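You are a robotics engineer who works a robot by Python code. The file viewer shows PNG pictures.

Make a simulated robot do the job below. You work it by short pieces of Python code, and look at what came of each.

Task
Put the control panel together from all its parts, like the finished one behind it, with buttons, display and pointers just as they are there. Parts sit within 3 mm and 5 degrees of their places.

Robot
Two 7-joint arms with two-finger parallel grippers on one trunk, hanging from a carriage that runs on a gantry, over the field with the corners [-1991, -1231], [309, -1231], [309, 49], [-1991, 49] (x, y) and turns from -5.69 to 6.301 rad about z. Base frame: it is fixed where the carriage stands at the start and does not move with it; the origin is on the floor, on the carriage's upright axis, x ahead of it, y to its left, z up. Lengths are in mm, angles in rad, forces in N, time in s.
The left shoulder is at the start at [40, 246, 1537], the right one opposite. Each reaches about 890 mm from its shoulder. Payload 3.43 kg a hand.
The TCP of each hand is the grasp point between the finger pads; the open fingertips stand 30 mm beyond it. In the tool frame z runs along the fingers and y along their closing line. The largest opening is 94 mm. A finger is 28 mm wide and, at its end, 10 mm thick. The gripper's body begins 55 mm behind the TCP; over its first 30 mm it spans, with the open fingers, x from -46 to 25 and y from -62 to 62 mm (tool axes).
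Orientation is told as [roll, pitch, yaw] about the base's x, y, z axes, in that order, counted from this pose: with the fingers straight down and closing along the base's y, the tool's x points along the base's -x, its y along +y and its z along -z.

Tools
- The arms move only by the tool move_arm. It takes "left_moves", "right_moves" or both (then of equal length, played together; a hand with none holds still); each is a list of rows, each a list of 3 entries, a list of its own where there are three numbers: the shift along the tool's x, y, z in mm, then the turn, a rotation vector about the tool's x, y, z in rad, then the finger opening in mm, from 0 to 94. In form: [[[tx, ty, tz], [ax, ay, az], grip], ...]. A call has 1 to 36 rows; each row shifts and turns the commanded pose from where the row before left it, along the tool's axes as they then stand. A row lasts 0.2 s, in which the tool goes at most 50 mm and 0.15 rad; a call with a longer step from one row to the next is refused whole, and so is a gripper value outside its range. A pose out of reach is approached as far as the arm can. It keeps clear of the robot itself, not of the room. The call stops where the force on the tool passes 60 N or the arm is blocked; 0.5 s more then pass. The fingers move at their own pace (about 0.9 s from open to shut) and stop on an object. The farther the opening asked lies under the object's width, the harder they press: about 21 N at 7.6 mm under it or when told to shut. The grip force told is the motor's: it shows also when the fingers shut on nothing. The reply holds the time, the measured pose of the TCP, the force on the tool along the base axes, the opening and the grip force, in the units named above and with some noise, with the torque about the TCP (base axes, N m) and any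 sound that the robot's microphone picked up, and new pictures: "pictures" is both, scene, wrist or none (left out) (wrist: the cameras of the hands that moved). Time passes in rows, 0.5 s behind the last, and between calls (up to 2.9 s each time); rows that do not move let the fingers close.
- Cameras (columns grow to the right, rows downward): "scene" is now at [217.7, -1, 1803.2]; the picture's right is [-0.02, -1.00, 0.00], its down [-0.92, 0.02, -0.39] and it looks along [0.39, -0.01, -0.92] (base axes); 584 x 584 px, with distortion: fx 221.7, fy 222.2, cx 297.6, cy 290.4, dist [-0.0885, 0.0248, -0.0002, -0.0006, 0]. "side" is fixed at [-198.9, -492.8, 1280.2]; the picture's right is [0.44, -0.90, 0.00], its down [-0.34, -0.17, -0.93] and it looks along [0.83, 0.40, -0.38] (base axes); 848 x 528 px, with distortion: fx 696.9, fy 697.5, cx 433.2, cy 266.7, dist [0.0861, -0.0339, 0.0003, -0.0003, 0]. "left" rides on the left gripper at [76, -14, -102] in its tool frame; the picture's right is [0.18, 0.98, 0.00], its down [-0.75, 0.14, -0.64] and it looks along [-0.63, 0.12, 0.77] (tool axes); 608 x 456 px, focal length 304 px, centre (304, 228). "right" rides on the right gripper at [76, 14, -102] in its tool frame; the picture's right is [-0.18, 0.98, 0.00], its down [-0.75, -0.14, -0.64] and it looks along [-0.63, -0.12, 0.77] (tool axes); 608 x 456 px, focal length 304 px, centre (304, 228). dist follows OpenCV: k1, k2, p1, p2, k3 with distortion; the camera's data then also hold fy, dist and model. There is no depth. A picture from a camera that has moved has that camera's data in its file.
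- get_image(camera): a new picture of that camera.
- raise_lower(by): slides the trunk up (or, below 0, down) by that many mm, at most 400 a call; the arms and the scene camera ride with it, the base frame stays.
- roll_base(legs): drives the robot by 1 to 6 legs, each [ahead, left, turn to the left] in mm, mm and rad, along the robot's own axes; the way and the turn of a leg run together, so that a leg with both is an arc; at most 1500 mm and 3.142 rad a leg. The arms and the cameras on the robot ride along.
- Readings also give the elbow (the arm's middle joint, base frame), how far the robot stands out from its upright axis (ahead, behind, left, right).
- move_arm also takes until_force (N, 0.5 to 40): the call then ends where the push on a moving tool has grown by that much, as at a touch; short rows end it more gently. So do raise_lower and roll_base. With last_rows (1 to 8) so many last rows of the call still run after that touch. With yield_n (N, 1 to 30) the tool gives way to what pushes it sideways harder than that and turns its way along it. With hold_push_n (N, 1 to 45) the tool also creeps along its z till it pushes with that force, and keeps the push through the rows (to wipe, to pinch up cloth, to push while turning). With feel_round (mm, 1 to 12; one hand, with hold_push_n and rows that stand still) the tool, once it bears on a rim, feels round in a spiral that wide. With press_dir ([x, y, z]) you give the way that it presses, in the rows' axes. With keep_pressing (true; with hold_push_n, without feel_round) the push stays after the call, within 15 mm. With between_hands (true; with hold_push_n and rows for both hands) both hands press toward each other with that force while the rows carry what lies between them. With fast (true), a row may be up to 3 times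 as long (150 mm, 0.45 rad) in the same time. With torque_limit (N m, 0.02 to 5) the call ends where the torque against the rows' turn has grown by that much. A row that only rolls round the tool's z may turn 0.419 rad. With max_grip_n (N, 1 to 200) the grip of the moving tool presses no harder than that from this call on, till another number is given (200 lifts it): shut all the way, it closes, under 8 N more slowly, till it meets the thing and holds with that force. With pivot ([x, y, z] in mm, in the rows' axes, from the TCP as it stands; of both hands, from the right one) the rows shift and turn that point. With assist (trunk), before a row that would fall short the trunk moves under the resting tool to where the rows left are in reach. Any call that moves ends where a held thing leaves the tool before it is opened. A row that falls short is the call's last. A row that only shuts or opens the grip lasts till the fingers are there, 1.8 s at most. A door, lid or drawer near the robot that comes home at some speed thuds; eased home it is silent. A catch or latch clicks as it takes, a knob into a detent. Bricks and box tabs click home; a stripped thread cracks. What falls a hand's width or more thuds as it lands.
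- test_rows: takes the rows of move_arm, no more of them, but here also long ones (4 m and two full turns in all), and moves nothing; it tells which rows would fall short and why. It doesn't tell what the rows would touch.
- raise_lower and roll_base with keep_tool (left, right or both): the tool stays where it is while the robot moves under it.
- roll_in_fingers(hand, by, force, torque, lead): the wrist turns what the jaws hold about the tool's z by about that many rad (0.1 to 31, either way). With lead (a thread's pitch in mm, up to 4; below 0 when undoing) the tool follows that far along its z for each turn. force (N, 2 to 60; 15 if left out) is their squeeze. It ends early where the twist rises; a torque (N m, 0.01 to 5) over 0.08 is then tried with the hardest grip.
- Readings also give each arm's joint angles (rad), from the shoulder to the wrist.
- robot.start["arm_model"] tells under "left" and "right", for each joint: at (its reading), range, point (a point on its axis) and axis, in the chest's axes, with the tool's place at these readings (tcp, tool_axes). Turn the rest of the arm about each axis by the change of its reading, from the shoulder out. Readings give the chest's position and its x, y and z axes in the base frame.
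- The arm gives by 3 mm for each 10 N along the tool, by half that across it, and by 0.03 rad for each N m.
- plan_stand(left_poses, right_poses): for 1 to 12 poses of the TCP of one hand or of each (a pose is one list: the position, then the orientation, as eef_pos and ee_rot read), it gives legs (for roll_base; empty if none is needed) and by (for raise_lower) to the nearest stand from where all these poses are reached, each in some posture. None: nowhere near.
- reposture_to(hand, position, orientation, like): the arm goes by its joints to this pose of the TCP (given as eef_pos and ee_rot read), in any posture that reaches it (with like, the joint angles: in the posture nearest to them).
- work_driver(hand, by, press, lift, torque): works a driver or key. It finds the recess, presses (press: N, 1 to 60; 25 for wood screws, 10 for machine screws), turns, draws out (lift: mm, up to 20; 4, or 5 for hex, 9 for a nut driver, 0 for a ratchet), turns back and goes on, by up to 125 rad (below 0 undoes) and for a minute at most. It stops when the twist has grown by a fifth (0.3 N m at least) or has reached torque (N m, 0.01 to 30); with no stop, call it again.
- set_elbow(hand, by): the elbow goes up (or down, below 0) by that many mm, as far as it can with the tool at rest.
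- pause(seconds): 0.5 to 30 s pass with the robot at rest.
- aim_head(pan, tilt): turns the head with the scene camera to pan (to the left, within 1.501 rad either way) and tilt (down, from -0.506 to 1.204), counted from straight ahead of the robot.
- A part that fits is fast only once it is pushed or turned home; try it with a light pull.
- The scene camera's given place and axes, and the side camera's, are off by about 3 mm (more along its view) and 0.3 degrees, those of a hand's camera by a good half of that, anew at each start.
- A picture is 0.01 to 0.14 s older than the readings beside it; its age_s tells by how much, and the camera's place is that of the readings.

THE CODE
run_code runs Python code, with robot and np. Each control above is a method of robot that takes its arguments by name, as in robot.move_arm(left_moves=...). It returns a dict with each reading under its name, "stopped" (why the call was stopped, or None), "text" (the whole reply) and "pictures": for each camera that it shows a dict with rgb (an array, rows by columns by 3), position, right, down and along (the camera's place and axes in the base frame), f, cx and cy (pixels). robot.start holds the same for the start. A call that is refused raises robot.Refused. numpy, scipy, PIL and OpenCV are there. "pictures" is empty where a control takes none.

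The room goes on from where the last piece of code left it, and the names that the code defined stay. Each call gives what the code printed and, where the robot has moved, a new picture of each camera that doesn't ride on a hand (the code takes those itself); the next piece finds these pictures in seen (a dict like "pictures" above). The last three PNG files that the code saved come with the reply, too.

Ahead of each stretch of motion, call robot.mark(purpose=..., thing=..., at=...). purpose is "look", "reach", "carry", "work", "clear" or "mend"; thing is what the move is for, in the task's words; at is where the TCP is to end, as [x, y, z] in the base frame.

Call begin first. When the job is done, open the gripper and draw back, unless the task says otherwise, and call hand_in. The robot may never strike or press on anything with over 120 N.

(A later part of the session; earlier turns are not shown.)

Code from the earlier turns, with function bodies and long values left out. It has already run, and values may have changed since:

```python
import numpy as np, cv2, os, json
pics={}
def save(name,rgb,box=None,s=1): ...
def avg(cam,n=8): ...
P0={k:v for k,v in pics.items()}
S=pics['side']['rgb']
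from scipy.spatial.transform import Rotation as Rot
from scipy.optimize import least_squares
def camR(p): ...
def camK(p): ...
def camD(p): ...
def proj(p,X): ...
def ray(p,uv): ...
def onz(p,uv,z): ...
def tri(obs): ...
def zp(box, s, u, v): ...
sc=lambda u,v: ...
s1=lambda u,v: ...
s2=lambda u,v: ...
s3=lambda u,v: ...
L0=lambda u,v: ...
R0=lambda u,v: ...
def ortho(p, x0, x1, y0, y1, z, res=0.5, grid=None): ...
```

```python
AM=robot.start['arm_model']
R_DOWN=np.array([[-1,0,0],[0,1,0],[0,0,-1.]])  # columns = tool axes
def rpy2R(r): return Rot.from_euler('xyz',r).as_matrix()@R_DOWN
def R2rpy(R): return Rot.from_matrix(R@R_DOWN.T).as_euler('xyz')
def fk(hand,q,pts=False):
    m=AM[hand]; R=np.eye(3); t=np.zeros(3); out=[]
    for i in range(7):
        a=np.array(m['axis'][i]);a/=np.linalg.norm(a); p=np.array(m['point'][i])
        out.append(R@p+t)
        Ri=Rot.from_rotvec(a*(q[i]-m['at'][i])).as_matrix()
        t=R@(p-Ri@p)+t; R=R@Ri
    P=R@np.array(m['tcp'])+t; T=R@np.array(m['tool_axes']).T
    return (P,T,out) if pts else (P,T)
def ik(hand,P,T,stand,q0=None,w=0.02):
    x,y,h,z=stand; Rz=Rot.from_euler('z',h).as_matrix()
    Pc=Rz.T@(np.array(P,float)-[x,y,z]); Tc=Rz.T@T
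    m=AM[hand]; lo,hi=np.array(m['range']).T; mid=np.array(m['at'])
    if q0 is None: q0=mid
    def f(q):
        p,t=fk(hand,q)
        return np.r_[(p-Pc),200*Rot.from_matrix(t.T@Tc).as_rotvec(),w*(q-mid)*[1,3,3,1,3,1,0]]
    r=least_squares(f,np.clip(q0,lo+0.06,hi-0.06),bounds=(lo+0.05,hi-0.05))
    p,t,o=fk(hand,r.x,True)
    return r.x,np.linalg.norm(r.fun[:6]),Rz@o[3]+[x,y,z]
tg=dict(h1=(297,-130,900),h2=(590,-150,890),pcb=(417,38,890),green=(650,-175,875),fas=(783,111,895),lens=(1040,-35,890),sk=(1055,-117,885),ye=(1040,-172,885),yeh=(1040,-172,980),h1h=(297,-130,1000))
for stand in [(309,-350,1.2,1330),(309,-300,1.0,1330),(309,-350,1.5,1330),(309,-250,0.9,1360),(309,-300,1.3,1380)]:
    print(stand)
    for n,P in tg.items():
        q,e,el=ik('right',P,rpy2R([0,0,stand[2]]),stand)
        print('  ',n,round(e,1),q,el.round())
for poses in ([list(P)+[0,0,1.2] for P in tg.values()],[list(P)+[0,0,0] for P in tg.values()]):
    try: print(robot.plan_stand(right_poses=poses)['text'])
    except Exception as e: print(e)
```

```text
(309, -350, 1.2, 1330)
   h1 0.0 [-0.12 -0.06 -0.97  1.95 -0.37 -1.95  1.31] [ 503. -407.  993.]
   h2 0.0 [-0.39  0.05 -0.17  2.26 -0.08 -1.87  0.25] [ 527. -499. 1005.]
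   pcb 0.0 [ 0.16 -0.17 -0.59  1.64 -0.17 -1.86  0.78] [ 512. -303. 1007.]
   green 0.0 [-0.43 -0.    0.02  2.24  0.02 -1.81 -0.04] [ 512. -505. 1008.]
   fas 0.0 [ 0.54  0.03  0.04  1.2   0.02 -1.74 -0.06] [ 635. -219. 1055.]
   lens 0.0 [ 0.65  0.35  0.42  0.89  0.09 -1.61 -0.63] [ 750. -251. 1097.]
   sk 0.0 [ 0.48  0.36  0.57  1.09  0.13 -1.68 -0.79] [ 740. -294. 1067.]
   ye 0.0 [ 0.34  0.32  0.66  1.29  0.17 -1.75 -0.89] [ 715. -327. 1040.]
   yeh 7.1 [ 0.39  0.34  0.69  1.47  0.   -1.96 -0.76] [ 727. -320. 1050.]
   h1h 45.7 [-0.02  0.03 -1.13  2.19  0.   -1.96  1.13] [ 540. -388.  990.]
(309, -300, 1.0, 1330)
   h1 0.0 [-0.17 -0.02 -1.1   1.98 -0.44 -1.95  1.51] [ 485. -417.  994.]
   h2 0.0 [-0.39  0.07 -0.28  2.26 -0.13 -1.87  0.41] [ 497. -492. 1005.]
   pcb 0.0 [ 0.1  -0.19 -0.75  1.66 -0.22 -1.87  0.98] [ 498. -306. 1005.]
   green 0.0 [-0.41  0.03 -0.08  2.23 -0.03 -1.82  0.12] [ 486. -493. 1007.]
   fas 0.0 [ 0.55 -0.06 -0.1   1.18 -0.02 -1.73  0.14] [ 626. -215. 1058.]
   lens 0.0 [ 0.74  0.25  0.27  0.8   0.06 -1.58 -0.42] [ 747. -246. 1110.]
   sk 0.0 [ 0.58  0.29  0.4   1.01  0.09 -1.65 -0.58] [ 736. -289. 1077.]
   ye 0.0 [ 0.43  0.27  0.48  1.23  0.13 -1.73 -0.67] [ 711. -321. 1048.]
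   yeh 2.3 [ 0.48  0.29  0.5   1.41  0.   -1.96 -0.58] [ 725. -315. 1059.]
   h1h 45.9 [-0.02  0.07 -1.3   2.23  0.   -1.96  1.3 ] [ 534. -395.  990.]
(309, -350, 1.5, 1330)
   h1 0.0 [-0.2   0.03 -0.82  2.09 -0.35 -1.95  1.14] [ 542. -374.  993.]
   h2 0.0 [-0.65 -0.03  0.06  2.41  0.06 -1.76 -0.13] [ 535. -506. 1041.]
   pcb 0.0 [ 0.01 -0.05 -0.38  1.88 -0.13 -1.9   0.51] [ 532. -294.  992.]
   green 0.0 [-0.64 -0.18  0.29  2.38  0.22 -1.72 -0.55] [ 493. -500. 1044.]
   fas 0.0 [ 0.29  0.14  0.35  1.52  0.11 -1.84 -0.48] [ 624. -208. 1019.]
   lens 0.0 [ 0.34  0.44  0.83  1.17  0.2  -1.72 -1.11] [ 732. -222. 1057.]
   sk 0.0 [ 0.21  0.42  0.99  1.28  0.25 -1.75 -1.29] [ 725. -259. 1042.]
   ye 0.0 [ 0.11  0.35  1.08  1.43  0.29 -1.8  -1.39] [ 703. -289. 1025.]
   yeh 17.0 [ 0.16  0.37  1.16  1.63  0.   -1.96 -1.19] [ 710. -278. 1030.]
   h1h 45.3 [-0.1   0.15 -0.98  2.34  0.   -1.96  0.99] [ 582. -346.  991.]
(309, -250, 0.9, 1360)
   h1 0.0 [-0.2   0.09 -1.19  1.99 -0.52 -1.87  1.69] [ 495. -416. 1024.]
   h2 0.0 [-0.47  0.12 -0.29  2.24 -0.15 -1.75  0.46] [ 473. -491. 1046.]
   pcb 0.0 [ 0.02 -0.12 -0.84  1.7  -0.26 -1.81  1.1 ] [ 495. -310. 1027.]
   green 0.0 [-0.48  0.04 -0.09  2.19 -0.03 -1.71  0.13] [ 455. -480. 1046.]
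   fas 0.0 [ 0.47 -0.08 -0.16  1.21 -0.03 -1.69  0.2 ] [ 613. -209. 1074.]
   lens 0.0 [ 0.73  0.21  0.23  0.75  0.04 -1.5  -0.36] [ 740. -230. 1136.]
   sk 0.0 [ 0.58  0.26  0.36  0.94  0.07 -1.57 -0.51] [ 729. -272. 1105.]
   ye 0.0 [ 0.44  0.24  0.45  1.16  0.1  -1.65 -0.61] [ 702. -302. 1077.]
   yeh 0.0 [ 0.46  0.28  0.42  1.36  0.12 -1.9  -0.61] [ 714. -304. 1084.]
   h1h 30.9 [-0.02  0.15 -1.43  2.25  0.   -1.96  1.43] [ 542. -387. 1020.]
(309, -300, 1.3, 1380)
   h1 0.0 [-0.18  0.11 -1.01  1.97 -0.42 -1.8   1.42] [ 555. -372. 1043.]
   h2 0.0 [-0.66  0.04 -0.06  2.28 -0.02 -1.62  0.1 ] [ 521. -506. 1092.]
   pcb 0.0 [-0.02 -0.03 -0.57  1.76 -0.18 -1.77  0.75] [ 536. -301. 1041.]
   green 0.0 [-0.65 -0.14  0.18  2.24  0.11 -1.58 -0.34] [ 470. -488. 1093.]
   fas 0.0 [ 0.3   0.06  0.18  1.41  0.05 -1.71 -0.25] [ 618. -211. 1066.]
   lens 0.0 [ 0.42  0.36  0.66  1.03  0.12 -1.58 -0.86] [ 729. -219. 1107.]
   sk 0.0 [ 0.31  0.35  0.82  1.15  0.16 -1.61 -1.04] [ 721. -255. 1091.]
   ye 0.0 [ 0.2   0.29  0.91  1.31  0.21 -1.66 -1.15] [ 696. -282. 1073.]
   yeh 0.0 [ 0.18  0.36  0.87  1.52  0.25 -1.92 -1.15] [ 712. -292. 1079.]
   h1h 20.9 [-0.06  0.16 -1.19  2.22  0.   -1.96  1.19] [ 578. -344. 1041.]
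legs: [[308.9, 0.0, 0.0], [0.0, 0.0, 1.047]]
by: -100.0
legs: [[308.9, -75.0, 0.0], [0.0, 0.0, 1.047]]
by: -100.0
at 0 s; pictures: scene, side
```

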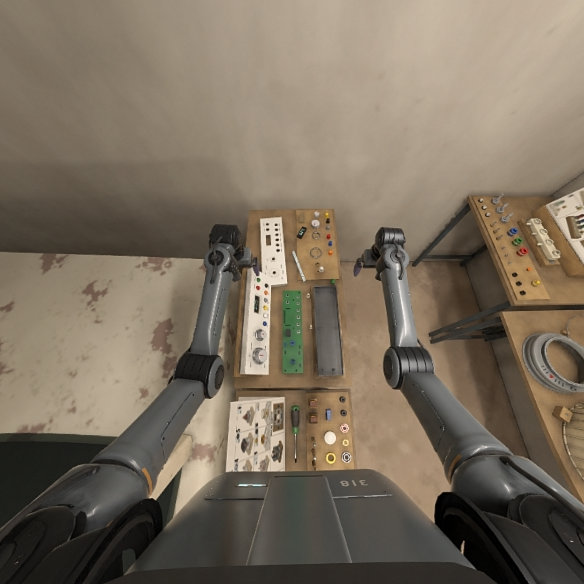

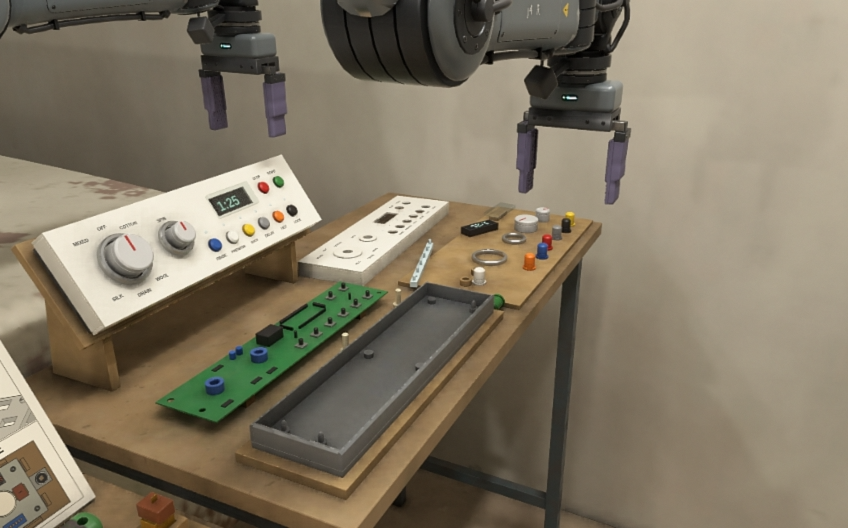

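```python
for n,o in dict(
 fin_tl=[sc(148,897),s2(133,373)],
 fin_bl=[sc(268,897),s2(383,746)],
 fin_tr=[s2(1088,58),L0(516,398)],
 fin_green=[sc(218,423),s2(1076,165),L0(458,238)],
 fin_red=[sc(215,464),s2(1016,190),L0(462,125)],
 fin_black=[sc(257,454),s2(1130,281),L0(405,165)],
 fin_orange=[sc(255,489),s2(1076,305),L0(403,63)],
 fin_knob=[sc(231,802),s2(500,443)],
 box=[sc(364,689),s3(517,286)],
 enc1=[sc(388,833),s3(298,486)],
 enc2=[sc(387,740),s3(476,366)],
 shaft1=[sc(480,657),s3(821,297)],
 shaft2=[sc(467,500),s3(1031,121),L0(48,17),R0(1168,6)],
 ).items():
    X,e=tri(o); print(n,X,e)
tg=dict(h1=(297,-130,900,90),h2=(590,-150,900,90),pcb=(417,38,890,90),green=(650,-175,875,0),fas=(783,111,895,90),fasp=(375,-130,915,90),lens=(1040,-35,890,90),sk=(1055,-117,885,90),ye=(1040,-172,885,90),yeh=(1040,-172,970,90),h1h=(297,-130,970,90),h2h=(590,-150,970,90))
res=[]
for y in (-150,-220,-290,-360):
  for h in (0.9,1.1,1.3,1.5):
    for z in (1400,1440,1480):
        st=(309,y,h,z); worst=9; E=0; ez=9999;wn=''
        for n,P in tg.items():
            q,e,el=ik('right',P[:3],rpy2R([0,0,np.radians(P[3])]),st)
            lo,hi=np.array(AM['right']['range']).T
            m=np.minimum(q-lo,hi-q); m[3]=min(hi[3]-q[3],q[3]-0.45); E=max(E,e); ez=min(ez,el[2])
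            if m.min()<worst: worst=m.min();wn=(n,int(m.argmin())+1)
        res.append((round(worst,2),round(E,1),st,round(ez),wn))
for r in sorted(res,key=lambda r:-r[0]+r[1])[:15]: print(r)
```

```text
fin_tl [ 247.88  171.52 1033.44] [ 1.03 -1.31 -0.46  0.05]
fin_bl [247.48 105.78 940.61] [ 0.29 -0.36 -0.12  0.02]
fin_tr [ 639.86  167.21 1036.28] [ 1.04 -0.69  0.41 -0.39]
fin_green [ 599.15  142.1  1009.22] [ 1.65  0.14  2.48 -1.56  1.23 -0.82]
fin_red [ 565.9   142.09 1008.03] [ 1.89 -0.25  3.01 -1.47  1.37 -0.85]
fin_black [591.36 116.02 970.89] [ 1.53 -0.44  2.56 -1.54  1.38 -1.02]
fin_orange [559.86 116.01 970.62] [ 1.67 -0.31  2.66 -1.35  1.35 -0.88]
fin_knob [312.97 123.47 999.83] [ 1.13 -1.29 -0.49  0.08]
box [417.07  36.88 869.79] [ 0.42 -0.42 -0.17  0.04]
enc1 [298.6   17.87 868.29] [ 0.39 -0.42 -0.14  0.03]
enc2 [373.85  18.09 867.62] [ 0.35 -0.36 -0.14  0.03]
shaft1 [440.18 -61.3  877.28] [ 0.22 -0.2  -0.08  0.02]
shaft2 [585.79 -57.03 881.79] [ 0.62 -1.01  1.03 -3.29  1.56 -1.67 -0.85 -0.14]
(np.float64(0.16), np.float64(0.0), (309, -220, 1.1, 1480), 1140, ('lens', 4))
(np.float64(0.16), np.float64(0.0), (309, -290, 1.3, 1440), 1100, ('h2h', 4))
(np.float64(0.15), np.float64(0.0), (309, -360, 1.5, 1440), 1101, ('green', 2))
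(np.float64(0.14), np.float64(0.0), (309, -290, 1.3, 1480), 1141, ('lens', 4))
(np.float64(0.13), np.float64(0.0), (309, -220, 1.1, 1440), 1100, ('h2h', 4))
(np.float64(0.12), np.float64(0.0), (309, -150, 1.1, 1480), 1144, ('green', 2))
(np.float64(0.11), np.float64(0.0), (309, -150, 0.9, 1440), 1101, ('h2h', 4))
(np.float64(0.11), np.float64(0.0), (309, -220, 1.3, 1480), 1142, ('green', 2))
(np.float64(0.07), np.float64(0.0), (309, -150, 0.9, 1480), 1141, ('lens', 4))
(np.float64(0.06), np.float64(0.0), (309, -290, 1.3, 1400), 1060, ('h2h', 4))
(np.float64(0.06), np.float64(0.0), (309, -360, 1.3, 1400), 1060, ('h1h', 6))
(np.float64(0.06), np.float64(0.0), (309, -360, 1.5, 1400), 1061, ('h1h', 6))
(np.float64(0.05), np.float64(0.0), (309, -150, 1.1, 1440), 1103, ('green', 2))
(np.float64(0.05), np.float64(0.0), (309, -150, 1.3, 1480), 1140, ('h2h', 2))
(np.float64(0.05), np.float64(0.0), (309, -220, 0.9, 1400), 1062, ('h1h', 6))
at 0 s; pictures: none, as the robot has not moved
```

```python
for c in ['left','right']:
    for i in range(4):
        r=robot.get_image(camera=c); p=r['pictures'][c]
        print(c,p['position'],p['right']*1000,p['along']*1000,p['age_s'])
print(r['text']); print(r['taken'])
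ims=[]
for z in (800,880,960):
    ims.append(np.vstack([ortho(P0[c],500,1100,250,600,z,1.2,100) for c in ('scene','side','left')]))
save('o1.png',np.hstack(ims))
def pose_of(r,hand='right'):
    return np.array(r[hand+'_eef_pos'],float), rpy2R(r[hand+'_ee_rot'])
def rel(P0_,R0_,P1,R1):
    return (R0_.T@(np.array(P1,float)-P0_)), Rot.from_matrix(R0_.T@R1).as_rotvec()
Pn,Rn=pose_of(robot.start)
def to_now(P,R,st):
    Rz=Rot.from_euler('z',st[2]).as_matrix()
    return Rz.T@(np.array(P,float)-[st[0],st[1],st[3]])+[0,0,1536.4], Rz.T@R
for st in [(309,-310,1.3,1440)]:
  for n,P in dict(tg,look=(440,-150,990,75)).items():
    Pp,Rp=to_now(P[:3],rpy2R([0,0,np.radians(P[3])]),st)
    t,a=rel(Pn,Rn,Pp,Rp)
    r=robot.test_rows(right_moves=[[t.tolist(),a.tolist(),94]])
    print(n,Pp.round(),r['text'].replace('\n',' | '))
```

```text
left [ 519.2  176.  1206.9] [-185.2  982.7    0.4] [ 631.6  119.3 -766. ] 0.1
left [ 519.2  176.  1206.9] [-185.2  982.7    0.4] [ 631.6  119.3 -766. ] 0.1
left [ 519.2  176.  1206.9] [-185.2  982.7    0.4] [ 631.6  119.3 -766. ] 0.1
left [ 519.2  176.  1206.9] [-185.2  982.7    0.4] [ 631.6  119.3 -766. ] 0.1
right [ 529.3 -265.4 1172.8] [184.5 982.8   0.7] [ 630.8 -117.8 -766.9] 0.095
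right [ 529.3 -265.4 1172.8] [184.5 982.8   0.7] [ 630.8 -117.8 -766.9] 0.095
right [ 529.3 -265.4 1172.8] [184.5 982.8   0.7] [ 630.8 -117.8 -766.9] 0.095
right [ 529.3 -265.4 1172.8] [184.5 982.8   0.7] [ 630.8 -117.8 -766.9] 0.095
taken

h1 [170.  60. 996.] every row is in reach
h2 [ 229. -228.  996.] every row is in reach
pcb [364. -11. 986.] every row is in reach
green [ 221. -292.  971.] every row is in reach
fas [ 532. -344.  991.] every row is in reach
fasp [ 191.  -15. 1011.] every row is in reach
lens [ 461. -631.  986.] every row is in reach
sk [ 386. -667.  981.] every row is in reach
ye [ 329. -667.  981.] every row is in reach
yeh [ 329. -667. 1066.] every row is in reach
h1h [ 170.   60. 1066.] every row is in reach
h2h [ 229. -228. 1066.] every row is in reach
look [ 189.  -83. 1086.] every row is in reach
at 0 s; pictures: scene, side, o1.png
```

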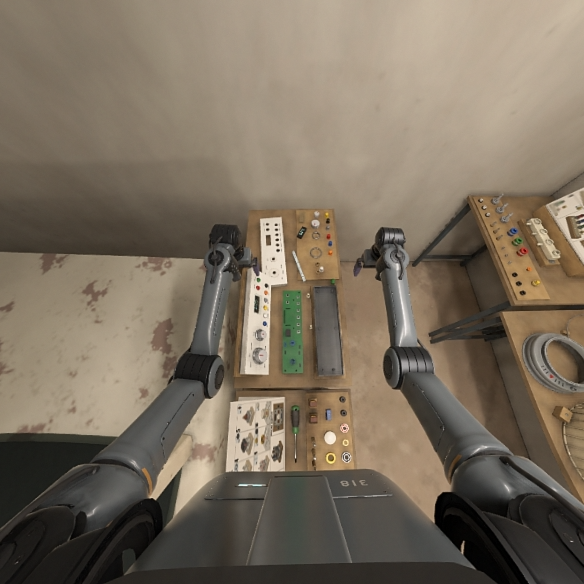

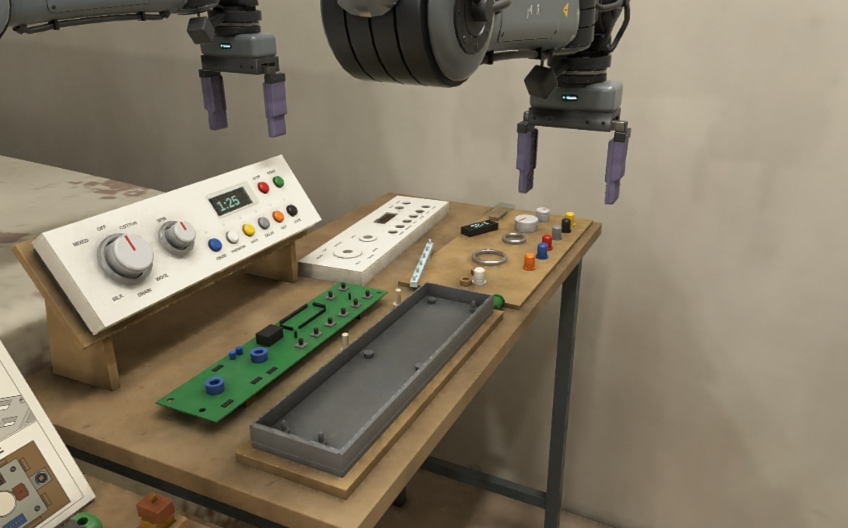

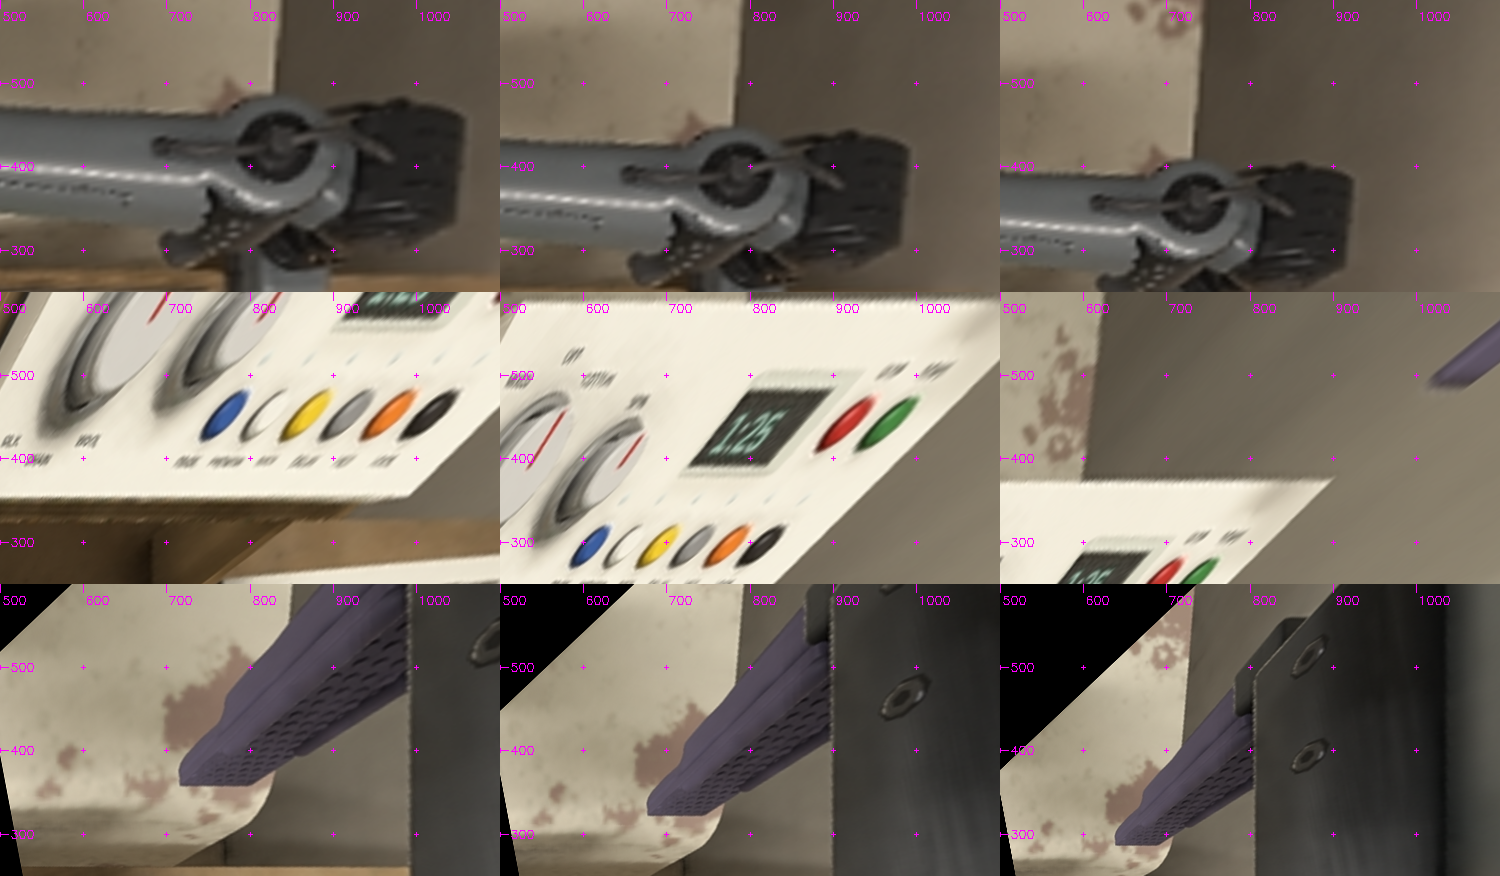

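```python
from scipy.spatial.transform import Slerp
from scipy.interpolate import CubicSpline, PchipInterpolator
def arc_leg(dx,dy,th):
    if abs(th)<1e-6: return np.array([dx,dy,0.])
    V=np.array([[np.sin(th),-(1-np.cos(th))],[1-np.cos(th),np.sin(th)]])/th
    return np.r_[np.linalg.solve(V,[dx,dy]),th]
def arc_at(leg,s):
    th=leg[2]*s
    if abs(th)<1e-9: return np.r_[leg[:2]*s,0]
    V=np.array([[np.sin(th),-(1-np.cos(th))],[1-np.cos(th),np.sin(th)]])/th
    return np.r_[V@leg[:2]*s,th]
leg=arc_leg(309,-310,1.3); print(leg)
qA=None;qD=None
for s in np.linspace(0,1,9):
    b=arc_at(leg,s); st=(b[0],b[1],b[2],1536.4); Rz=Rot.from_euler('z',b[2]).as_matrix()
    PA=Rz@np.array([204,-79,0])+[b[0],b[1],1086]
    qA,e,el=ik('right',PA,Rz@rpy2R([0,0,0.271]),st,qA)
    qD,e2,el2=ik('right',(440,-135,1086),rpy2R([0,0,np.pi/2]),st,qD)
    print(b,'A',PA.round(),el.round(),round(np.linalg.norm(el-P0['side']['position'])),'D',round(e2,1),qD,el2.round())

LAST={'r':robot.start}
LOG=[]
def cur(hand='right'): return pose_of(LAST['r'],hand)
def yawR(deg,roll=0,pitch=0): return rpy2R([np.radians(roll),np.radians(pitch),np.radians(deg)])
def show(r,hand='right'):
    P,R=pose_of(r,hand)
    print('t',r['time'],'P',P,'rpy',np.degrees(r[hand+'_ee_rot']),'F',r[hand+'_ft_force'],'M',r[hand+'_moment'],'open',r[hand+'_opening'],'grip',r[hand+'_grasp_force'],'stop',r['stopped'])
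    known=('time','left_','right_','trunk','robot x','stands','chest','head')
    for l in r['text'].split('\n'):
        if not l.startswith(known): print('   >>',l)
def rows_from(P,R,poses,grips):
    rows=[]
    for (P1,R1),g in zip(poses,grips):
        t,a=rel(P,R,P1,R1); rows.append([t.tolist(),a.tolist(),float(g)]); P,R=np.array(P1,float),R1
    return rows
def smooth_path(pts,blend):
    # polyline with rounded corners, densely sampled
    pts=[np.array(p,float) for p in pts]; out=[pts[0]]
    for i in range(1,len(pts)-1):
        a,b,c=pts[i-1],pts[i],pts[i+1]; bl=blend[i-1] if np.ndim(blend) else blend
        la,lc=np.linalg.norm(b-a),np.linalg.norm(c-b)
        if la<1e-6 or lc<1e-6: continue
        da=min(bl,la*(0.5 if i>1 else 0.8)); dc=min(bl,lc*(0.5 if i<len(pts)-2 else 0.8))
        p0=b+(a-b)/la*da; p2=b+(c-b)/lc*dc
        for t in np.linspace(0,1,15): out.append((1-t)**2*p0+2*t*(1-t)*b+t*t*p2)
    out.append(pts[-1]); out=np.array(out)
    s=np.r_[0,np.cumsum(np.linalg.norm(np.diff(out,axis=0),axis=1))]
    return out,s
def ease(n,ramp=2.5):
    w=np.array([min(1,(i+0.7)/ramp,(n-i-0.3)/ramp) for i in range(n)]); return np.cumsum(w)/w.sum()
def plan(pts,R1=None,grip=None,v=42,w=0.135,blend=40,rspan=(0,1),gspan=(0,0.6),hand='right',start=None,g0=None,rotvec=None,ramp=2.5):
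    P,R=start if start is not None else cur(hand)
    if R1 is None: R1=R
    if g0 is None: g0=GRIP[hand]
    if grip is None: grip=g0
    path,s=smooth_path([P]+list(pts),blend); Ltot=s[-1]
    rv=Rot.from_matrix(R1@R.T).as_rotvec() if rotvec is None else np.array(rotvec,float)
    ang=np.linalg.norm(rv)
    for n in range(1,200):
        u=ease(n,ramp); uu=np.r_[0,u]
        fr=np.clip((uu-rspan[0])/(rspan[1]-rspan[0]),0,1)
        if np.diff(uu).max()*Ltot<=v and np.diff(fr).max()*ang<=w: break
    poses=[(np.array([np.interp(x*Ltot,s,path[:,k]) for k in range(3)]),Rot.from_rotvec(rv*f).as_matrix()@R) for x,f in zip(u,fr[1:])]
    grips=[grip if x>=gspan[0] else g0 for x in u]
    return poses,grips
GRIP={'right':94,'left':94}
def run(poses,grips,hand='right',quiet=False,**kw):
    P,R=cur(hand)
    rows=rows_from(P,R,poses,grips)
    assert len(rows)<=36,len(rows)
    r=robot.move_arm(**{hand+'_moves':rows},**kw)
    LAST['r']=r; GRIP[hand]=grips[-1]; LOG.append((poses[-1],{k:v for k,v in r.items() if k!='pictures'}))
    if not quiet:
        show(r,hand); Pm,Rm=pose_of(r,hand)
        print('   rows',len(rows),'err',Pm-poses[-1][0],np.degrees(Rot.from_matrix(Rm@poses[-1][1].T).as_rotvec()),'q',r[hand+'_joint angles'],'chest z',r['chest position'][2])
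    return r
def go(pts,R1=None,grip=None,hand='right',kw={},**pk):
    poses,grips=plan(pts,R1,grip,hand=hand,**pk)
    return run(poses,grips,hand,**kw)
VIEWS={}
def snap(name,cam='right',n=6):
    p=avg(cam,n); p['tcp']=cur(cam) if cam in('left','right') else None; p['cam']=cam
    p['open']=LAST['r'].get(cam+'_opening')
    VIEWS[name]=p; return p
for c in P0:
    P0[c]['cam']=c; P0[c]['tcp']=cur(c) if c in('left','right') else None; VIEWS[c+'0']=P0[c]
```

```text
[  62.71 -465.91    1.3 ]
[ 0. -0.  0.] A [ 204.  -79. 1086.] [ -77. -296. 1221.] 239 D 0.0 [ 0.08 -0.04 -0.24  1.78 -0.07 -1.86 -1.26] [  97. -225. 1202.]
[ 12.53 -57.35   0.16] A [ 227. -102. 1086.] [ -16. -362. 1221.] 233 D 0.0 [-0.01 -0.02 -0.23  1.88 -0.08 -1.88 -1.1 ] [ 115. -276. 1197.]
[  34.16 -111.91    0.33] A [ 253. -122. 1086.] [  56. -417. 1221.] 272 D 0.0 [-0.11 -0.   -0.24  1.98 -0.08 -1.88 -0.93] [ 143. -327. 1196.]
[  64.34 -162.26    0.49] A [ 282. -136. 1086.] [ 135. -460. 1221.] 341 D 0.0 [-0.2   0.02 -0.25  2.07 -0.1  -1.87 -0.74] [ 182. -377. 1198.]
[ 102.27 -207.06    0.65] A [ 312. -146. 1086.] [ 220. -489. 1221.] 423 D 0.0 [-0.28  0.05 -0.28  2.15 -0.12 -1.86 -0.52] [ 235. -424. 1203.]
[ 146.95 -245.13    0.81] A [ 345. -151. 1086.] [ 309. -505. 1221.] 511 D 0.0 [-0.36  0.08 -0.33  2.21 -0.16 -1.85 -0.27] [ 303. -463. 1209.]
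[ 197.2  -275.48    0.98] A [ 377. -151. 1086.] [ 399. -505. 1221.] 601 D 0.0 [-0.41  0.12 -0.39  2.25 -0.2  -1.83  0.01] [ 386. -487. 1215.]
[ 251.69 -297.29    1.14] A [ 409. -145. 1086.] [ 488. -492. 1221.] 689 D 0.0 [-0.44  0.16 -0.48  2.27 -0.26 -1.82  0.32] [ 480. -489. 1220.]
[ 309.  -310.     1.3] A [ 440. -135. 1086.] [ 574. -463. 1221.] 775 D 0.0 [-0.44  0.2  -0.57  2.28 -0.32 -1.82  0.64] [ 574. -464. 1221.]
at 0 s; pictures: none, as the robot has not moved
```

```python
robot.mark(purpose='reach',thing='circuit board',at=[417,37,890])
r=go([(440,-135,1086)],yawR(90),grip=48)
p=snap('a1'); print(p['position'],p['age_s'])
save('w.png',p['rgb'],None,2)
```

```text
t 3.3 P [ 438.6 -136.3 1087.4] rpy [-0.11 -0.06 90.01] F [0.0, -0.2, -0.5] M [0.0, 0.01, 0.0] open 48.0 grip 0.1 stop None
   >> right joints allow a turn about the tool's z of: [0.349, 0.0]
   rows 14 err [-1.4 -1.3  1.4] [ 0.06 -0.11  0.01] q [0.075, -0.187, -0.024, 1.759, -0.618, -1.895, -0.939] chest z 1536.4
[ 424.7 -211.1 1188.7] 0.097
at 3 s; pictures: scene, side, w.png
```

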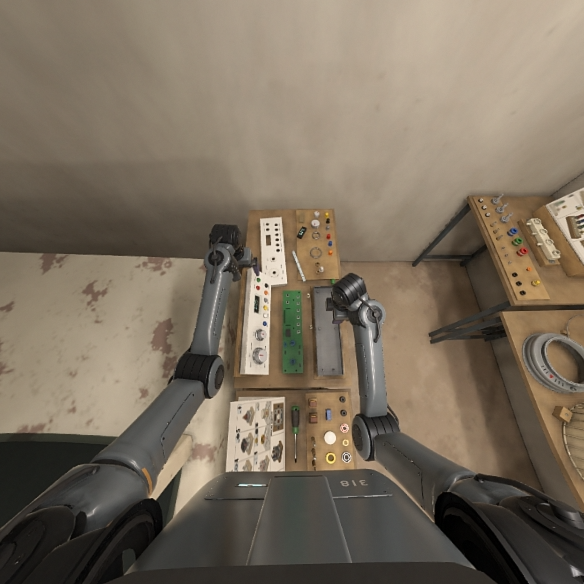

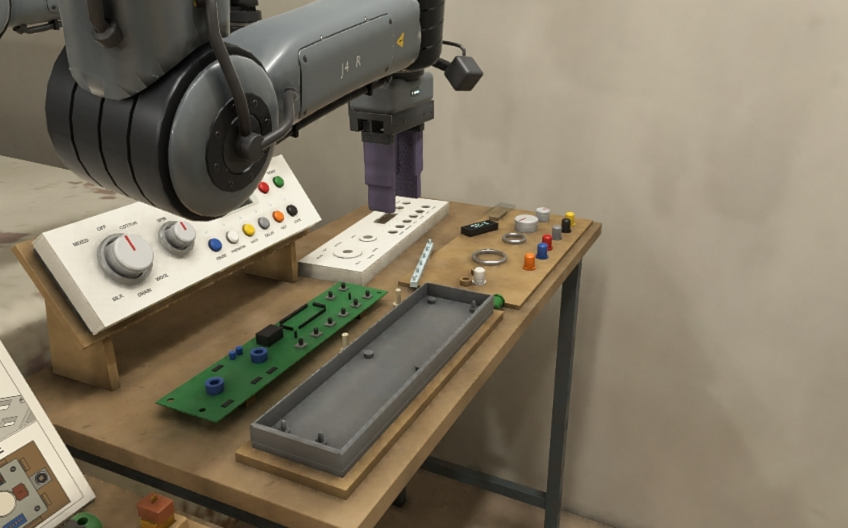

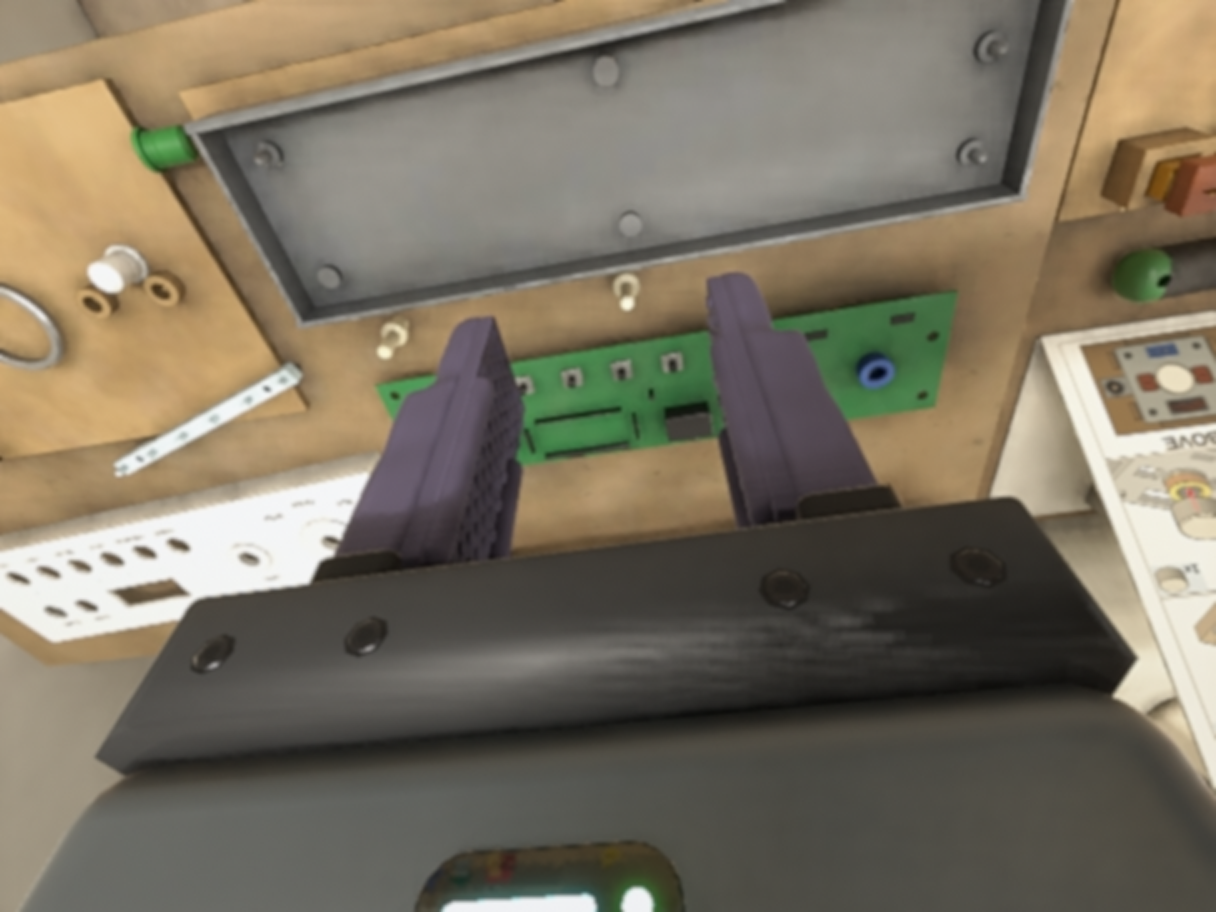

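```python
print(LAST['r']['text'])
for i in range(4):
    r=robot.pause(seconds=0.5); LAST['r']=r
    p=robot.get_image(camera='right')['pictures']['right']
    P,R=cur()
    print(r['time'],P,r['right_ee_rot'],p['position'],R.T@(p['position']-P),R.T@p['along']*1000,R.T@p['right']*1000,r['right_joint angles'],r['chest position'])
for a in (-1.5,-0.5,0.5,1.5):
    print(a,robot.test_rows(right_moves=[[[0,0,0],[0,0,a],48]])['text'])
```

```text
time: 3.3
left_eef_pos: [595.7, 192.0, 1104.0]
left_ee_rot: [0.001, 0.001, 0.0]
left_ft_force: [-0.3, -0.2, -0.4]
left_moment: [-0.04, 0.01, 0.0]
left_opening: 94.1
left_grasp_force: 0.0
left_joint angles: [0.524, -0.049, -0.082, 1.229, -0.009, -1.754, 0.103]
left_elbow: [238.0, 229.4, 1259.4]
right_eef_pos: [438.6, -136.3, 1087.4]
right_ee_rot: [-0.002, -0.001, 1.571]
right_ft_force: [0.0, -0.2, -0.5]
right_moment: [0.0, 0.01, 0.0]
right_opening: 48.0
right_grasp_force: 0.1
right_joint angles: [0.075, -0.187, -0.024, 1.759, -0.618, -1.895, -0.939]
right_elbow: [94.4, -182.3, 1209.6]
right joints allow a turn about the tool's z of: [0.349, 0.0]
trunk travel left (down, up): [-690.0, 91.0]
robot x, y, heading: [-2.1, 3.2, 0.002]
stands out: [641.0, 94.0, 306.0, 313.0]
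chest position: [-1.5, 0.1, 1536.4]
chest axes: [[1.0, 0.0, 0.0], [0.0, 1.0, 0.0], [0.0, 0.0, 1.0]]
head pan, tilt: [-0.017, 1.176]
3.8 [ 438.8 -136.4 1087.4] [-0.002, -0.001, 1.571] [ 424.8 -211.2 1188.6] [  74.7    13.81 -101.3 ] [-630.61 -119.6   766.87] [-186.4   982.46   -0.08] [0.077, -0.188, -0.024, 1.759, -0.618, -1.895, -0.939] [-1.5, 0.1, 1536.4]
4.3 [ 438.8 -136.4 1087.4] [-0.002, -0.001, 1.569] [ 424.8 -211.1 1188.7] [  74.62   13.66 -101.4 ] [-630.85 -118.43  766.77] [-184.63  982.84    0.02] [0.077, -0.188, -0.024, 1.759, -0.618, -1.895, -0.939] [-1.5, 0.1, 1536.4]
4.8 [ 438.8 -136.4 1087.4] [-0.002, -0.001, 1.569] [ 424.8 -211.2 1188.7] [  74.72   13.66 -101.4 ] [-630.85 -118.43  766.87] [-184.63  982.84    0.02] [0.077, -0.188, -0.024, 1.759, -0.618, -1.895, -0.939] [-1.5, 0.1, 1536.4]
5.3 [ 438.8 -136.4 1087.4] [-0.002, -0.001, 1.569] [ 424.8 -211.2 1188.6] [  74.72   13.66 -101.3 ] [-630.75 -118.43  766.87] [-184.63  982.84    0.02] [0.077, -0.188, -0.024, 1.759, -0.618, -1.895, -0.939] [-1.5, 0.1, 1536.4]
-1.5 every row is in reach
-0.5 every row is in reach
0.5 every row is in reach
1.5 right hand would fall short: row 1 (row 1: the arm would meet the robot's body; short by 0.0 mm and 0.646 rad; another posture of the arm reaches the last pose; with assist the robot looks for a place from which the rows are in reach)
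at 5 s; pictures: scene, side
```

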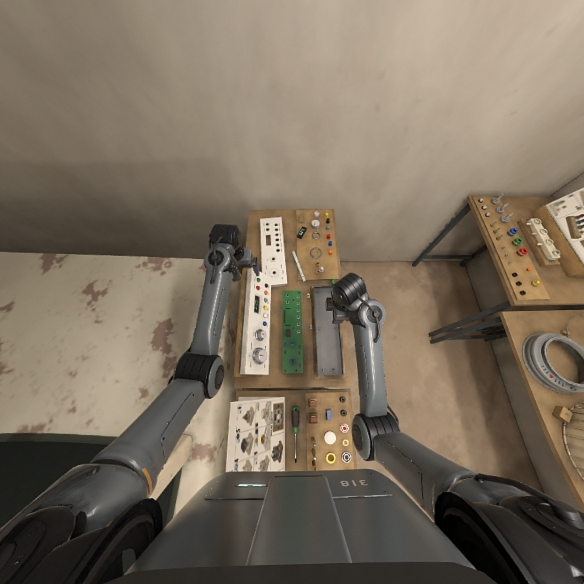

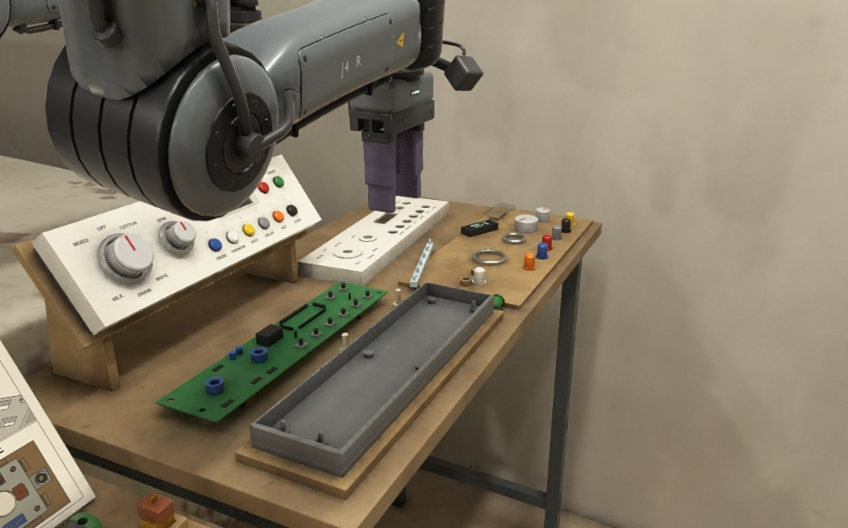

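```python
p=snap('a1')
leg=arc_leg(306,-310,1.3)
robot.mark(purpose='reach',thing='circuit board',at=[417,37,890])
r=robot.roll_base(legs=[leg.tolist()],keep_tool='right'); LAST['r']=r
print(r['text'])
p=snap('a2'); P,R=cur(); print(R.T@(p['position']-P))
save('w.png',p['rgb'],None,2)
```

```text
time: 9.2
left_eef_pos: [515.7, 275.3, 1104.0]
left_ee_rot: [0.0, -0.001, 0.409]
left_ft_force: [-0.8, 0.3, 0.4]
left_moment: [0.02, 0.01, -0.02]
left_opening: 94.1
left_grasp_force: 0.1
left_joint angles: [0.524, -0.049, -0.082, 1.229, -0.009, -1.754, 0.103]
left_elbow: [178.4, 164.3, 1257.5]
right_eef_pos: [437.8, -135.0, 1088.1]
right_ee_rot: [-0.004, -0.001, 1.575]
right_ft_force: [0.2, 0.6, -0.1]
right_moment: [0.02, -0.03, -0.05]
right_opening: 48.0
right_grasp_force: 0.1
right_joint angles: [-0.168, -0.148, -0.066, 2.021, -0.511, -1.899, -0.634]
right_elbow: [137.4, -310.0, 1200.7]
trunk travel left (down, up): [-690.0, 91.0]
robot x, y, heading: [46.3, -139.1, 0.408]
stands out: [641.0, 94.0, 306.0, 311.0]
chest position: [47.4, -137.9, 1537.0]
chest axes: [[0.9176, 0.3976, -0.0002], [-0.3976, 0.9176, 0.0], [0.0002, 0.0001, 1.0]]
head pan, tilt: [-0.017, 1.176]
cut short: leg 1
[ 74.85  12.82 -99.73]
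at 9 s; pictures: scene, side, w.png
```

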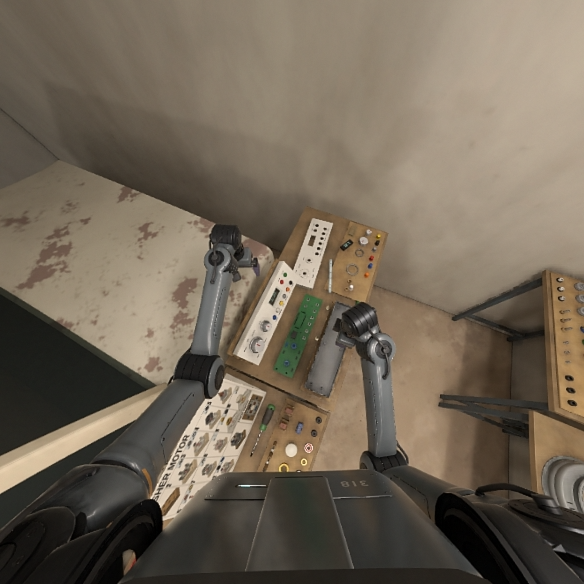

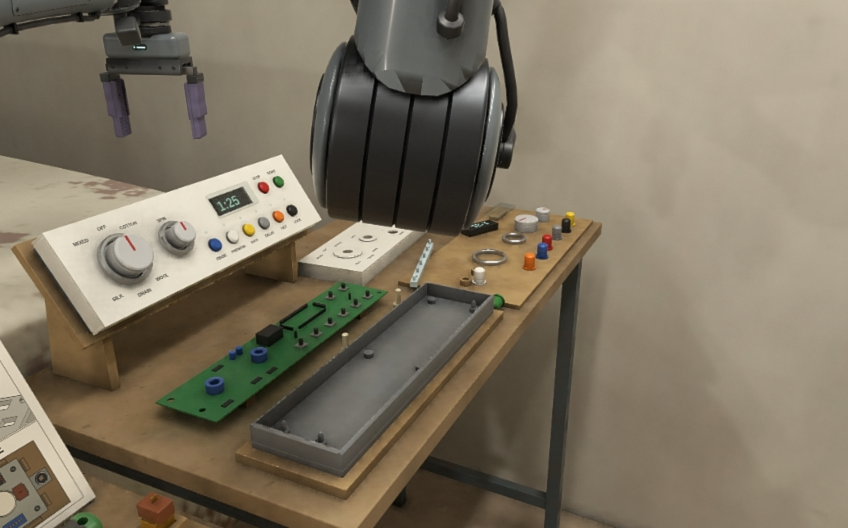

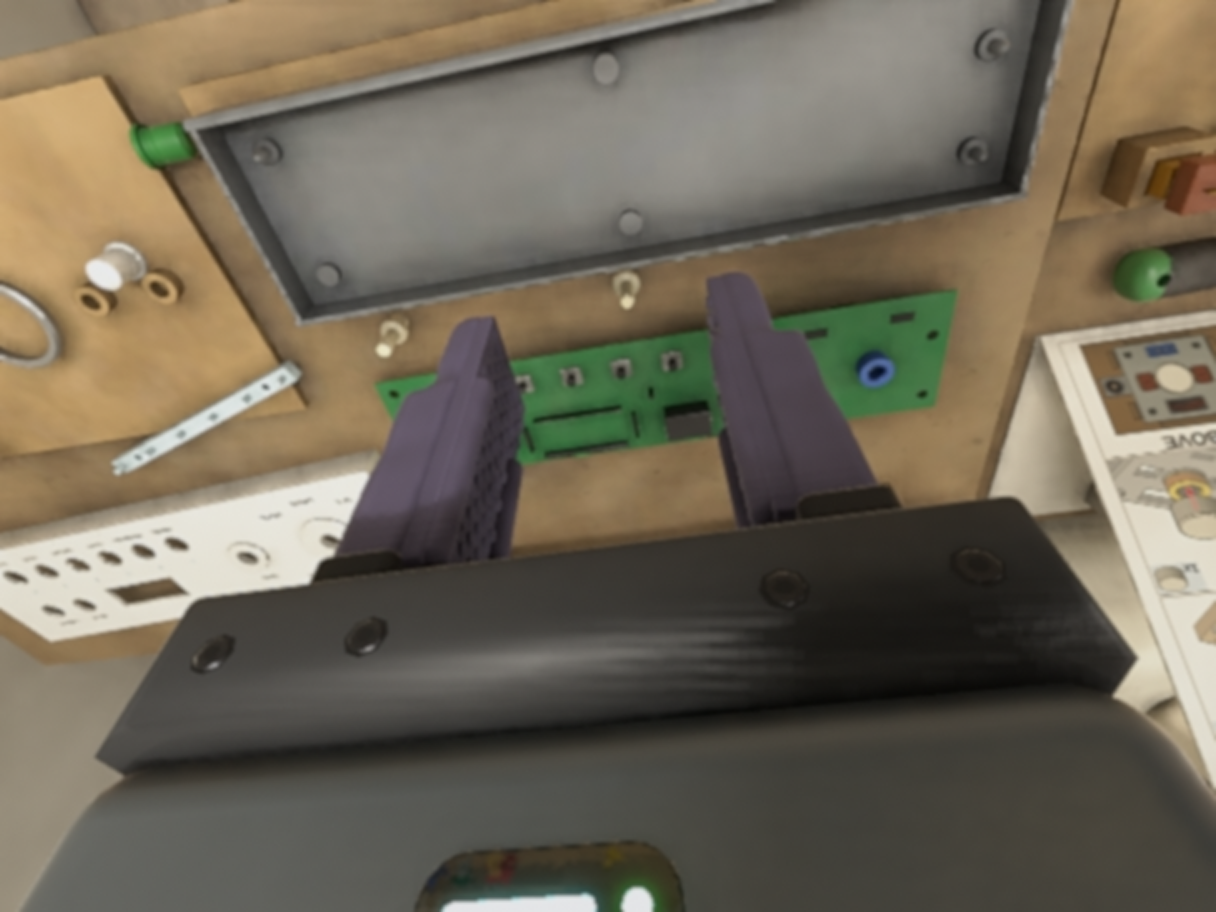

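```python
print(r['stopped'])
def ik2(hand,P,T,stand,q0=None,w=0.02,mg=0.11):
    x,y,h,z=stand; Rz=Rot.from_euler('z',h).as_matrix()
    Pc=Rz.T@(np.array(P,float)-[x,y,z]); Tc=Rz.T@T
    m=AM[hand]; lo,hi=np.array(m['range']).T; mid=np.array(m['at'])
    if q0 is None: q0=mid
    def f(q):
        p,t=fk(hand,q)
        return np.r_[(p-Pc),200*Rot.from_matrix(t.T@Tc).as_rotvec(),w*(q-mid)*[1,3,3,1,3,1,0]]
    r=least_squares(f,np.clip(q0,lo+mg+0.01,hi-mg-0.01),bounds=(lo+mg,hi-mg))
    p,t,o=fk(hand,r.x,True)
    return r.x,np.linalg.norm(r.fun[:6]),Rz@o[3]+[x,y,z]
tg=dict(h1=(297,-130,900,90),pcb=(417,38,890,90),green=(650,-175,875,0),fas=(783,111,895,90),lens=(1040,-35,890,90),sk=(1055,-117,885,90),ye=(1040,-172,885,90),yeh=(1040,-172,960,90),h1h=(297,-130,970,90),h2h=(590,-150,960,90))
res=[]
for y in (-140,-200,-260,-320):
  for h in (0.9,1.1,1.3,1.5):
    for z in (1460,1480,1500,1520):
        st=(307,y,h,z); worst=9; E=0; wn=''
        for n,P in tg.items():
            q,e,el=ik2('right',P[:3],yawR(P[3]),st)
            m=np.array([9,q[1]+0.29+0.1,9,min(2.40-q[3],q[3]-0.4),9,q[5]+1.9,9]); E=max(E,e)
            if m.min()<worst: worst=m.min();wn=(n,int(m.argmin())+1)
        res.append((round(float(worst),2),round(float(E),1),st,wn))
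for x in sorted(res,key=lambda r:-r[0]+r[1])[:12]: print(x)
```

```text
None
(0.22, 0.0, (307, -200, 1.3, 1520), ('h2h', 4))
(0.2, 0.0, (307, -140, 1.1, 1520), ('lens', 4))
(0.2, 0.0, (307, -200, 1.5, 1520), ('h2h', 4))
(0.18, 0.0, (307, -260, 1.5, 1520), ('h2h', 2))
(0.17, 0.0, (307, -260, 1.3, 1500), ('lens', 4))
(0.15, 0.0, (307, -140, 1.1, 1500), ('h2h', 4))
(0.15, 0.0, (307, -200, 1.3, 1500), ('h2h', 4))
(0.15, 0.0, (307, -260, 1.3, 1480), ('h2h', 4))
(0.15, 0.0, (307, -260, 1.5, 1500), ('h2h', 2))
(0.14, 0.0, (307, -140, 0.9, 1480), ('h2h', 4))
(0.14, 0.0, (307, -140, 1.3, 1520), ('h2h', 2))
(0.14, 0.0, (307, -200, 1.1, 1480), ('h2h', 4))
at 9 s; pictures: none, as the robot has not moved
```

```python
sc2=snap('scene2','scene'); print(sc2['position'])
print(onz(sc2,(155,386),880),onz(sc2,(0,288),880),onz(P0['scene'],(100,434),880),onz(P0['scene'],(0,433),880))
save('o1.png',P0['scene']['rgb'],(0,400,260,584),4)
save('o2.png',sc2['rgb'],(0,270,260,584),4)
```

```text
[ 247.4  -51.7 1803.1]
[  6.28 462.92 880.  ] [  59.76 1446.14  880.  ] [ 30.04 747.84 880.  ] [  44.91 1116.3   880.  ]
at 9 s; pictures: o1.png, o2.png
```

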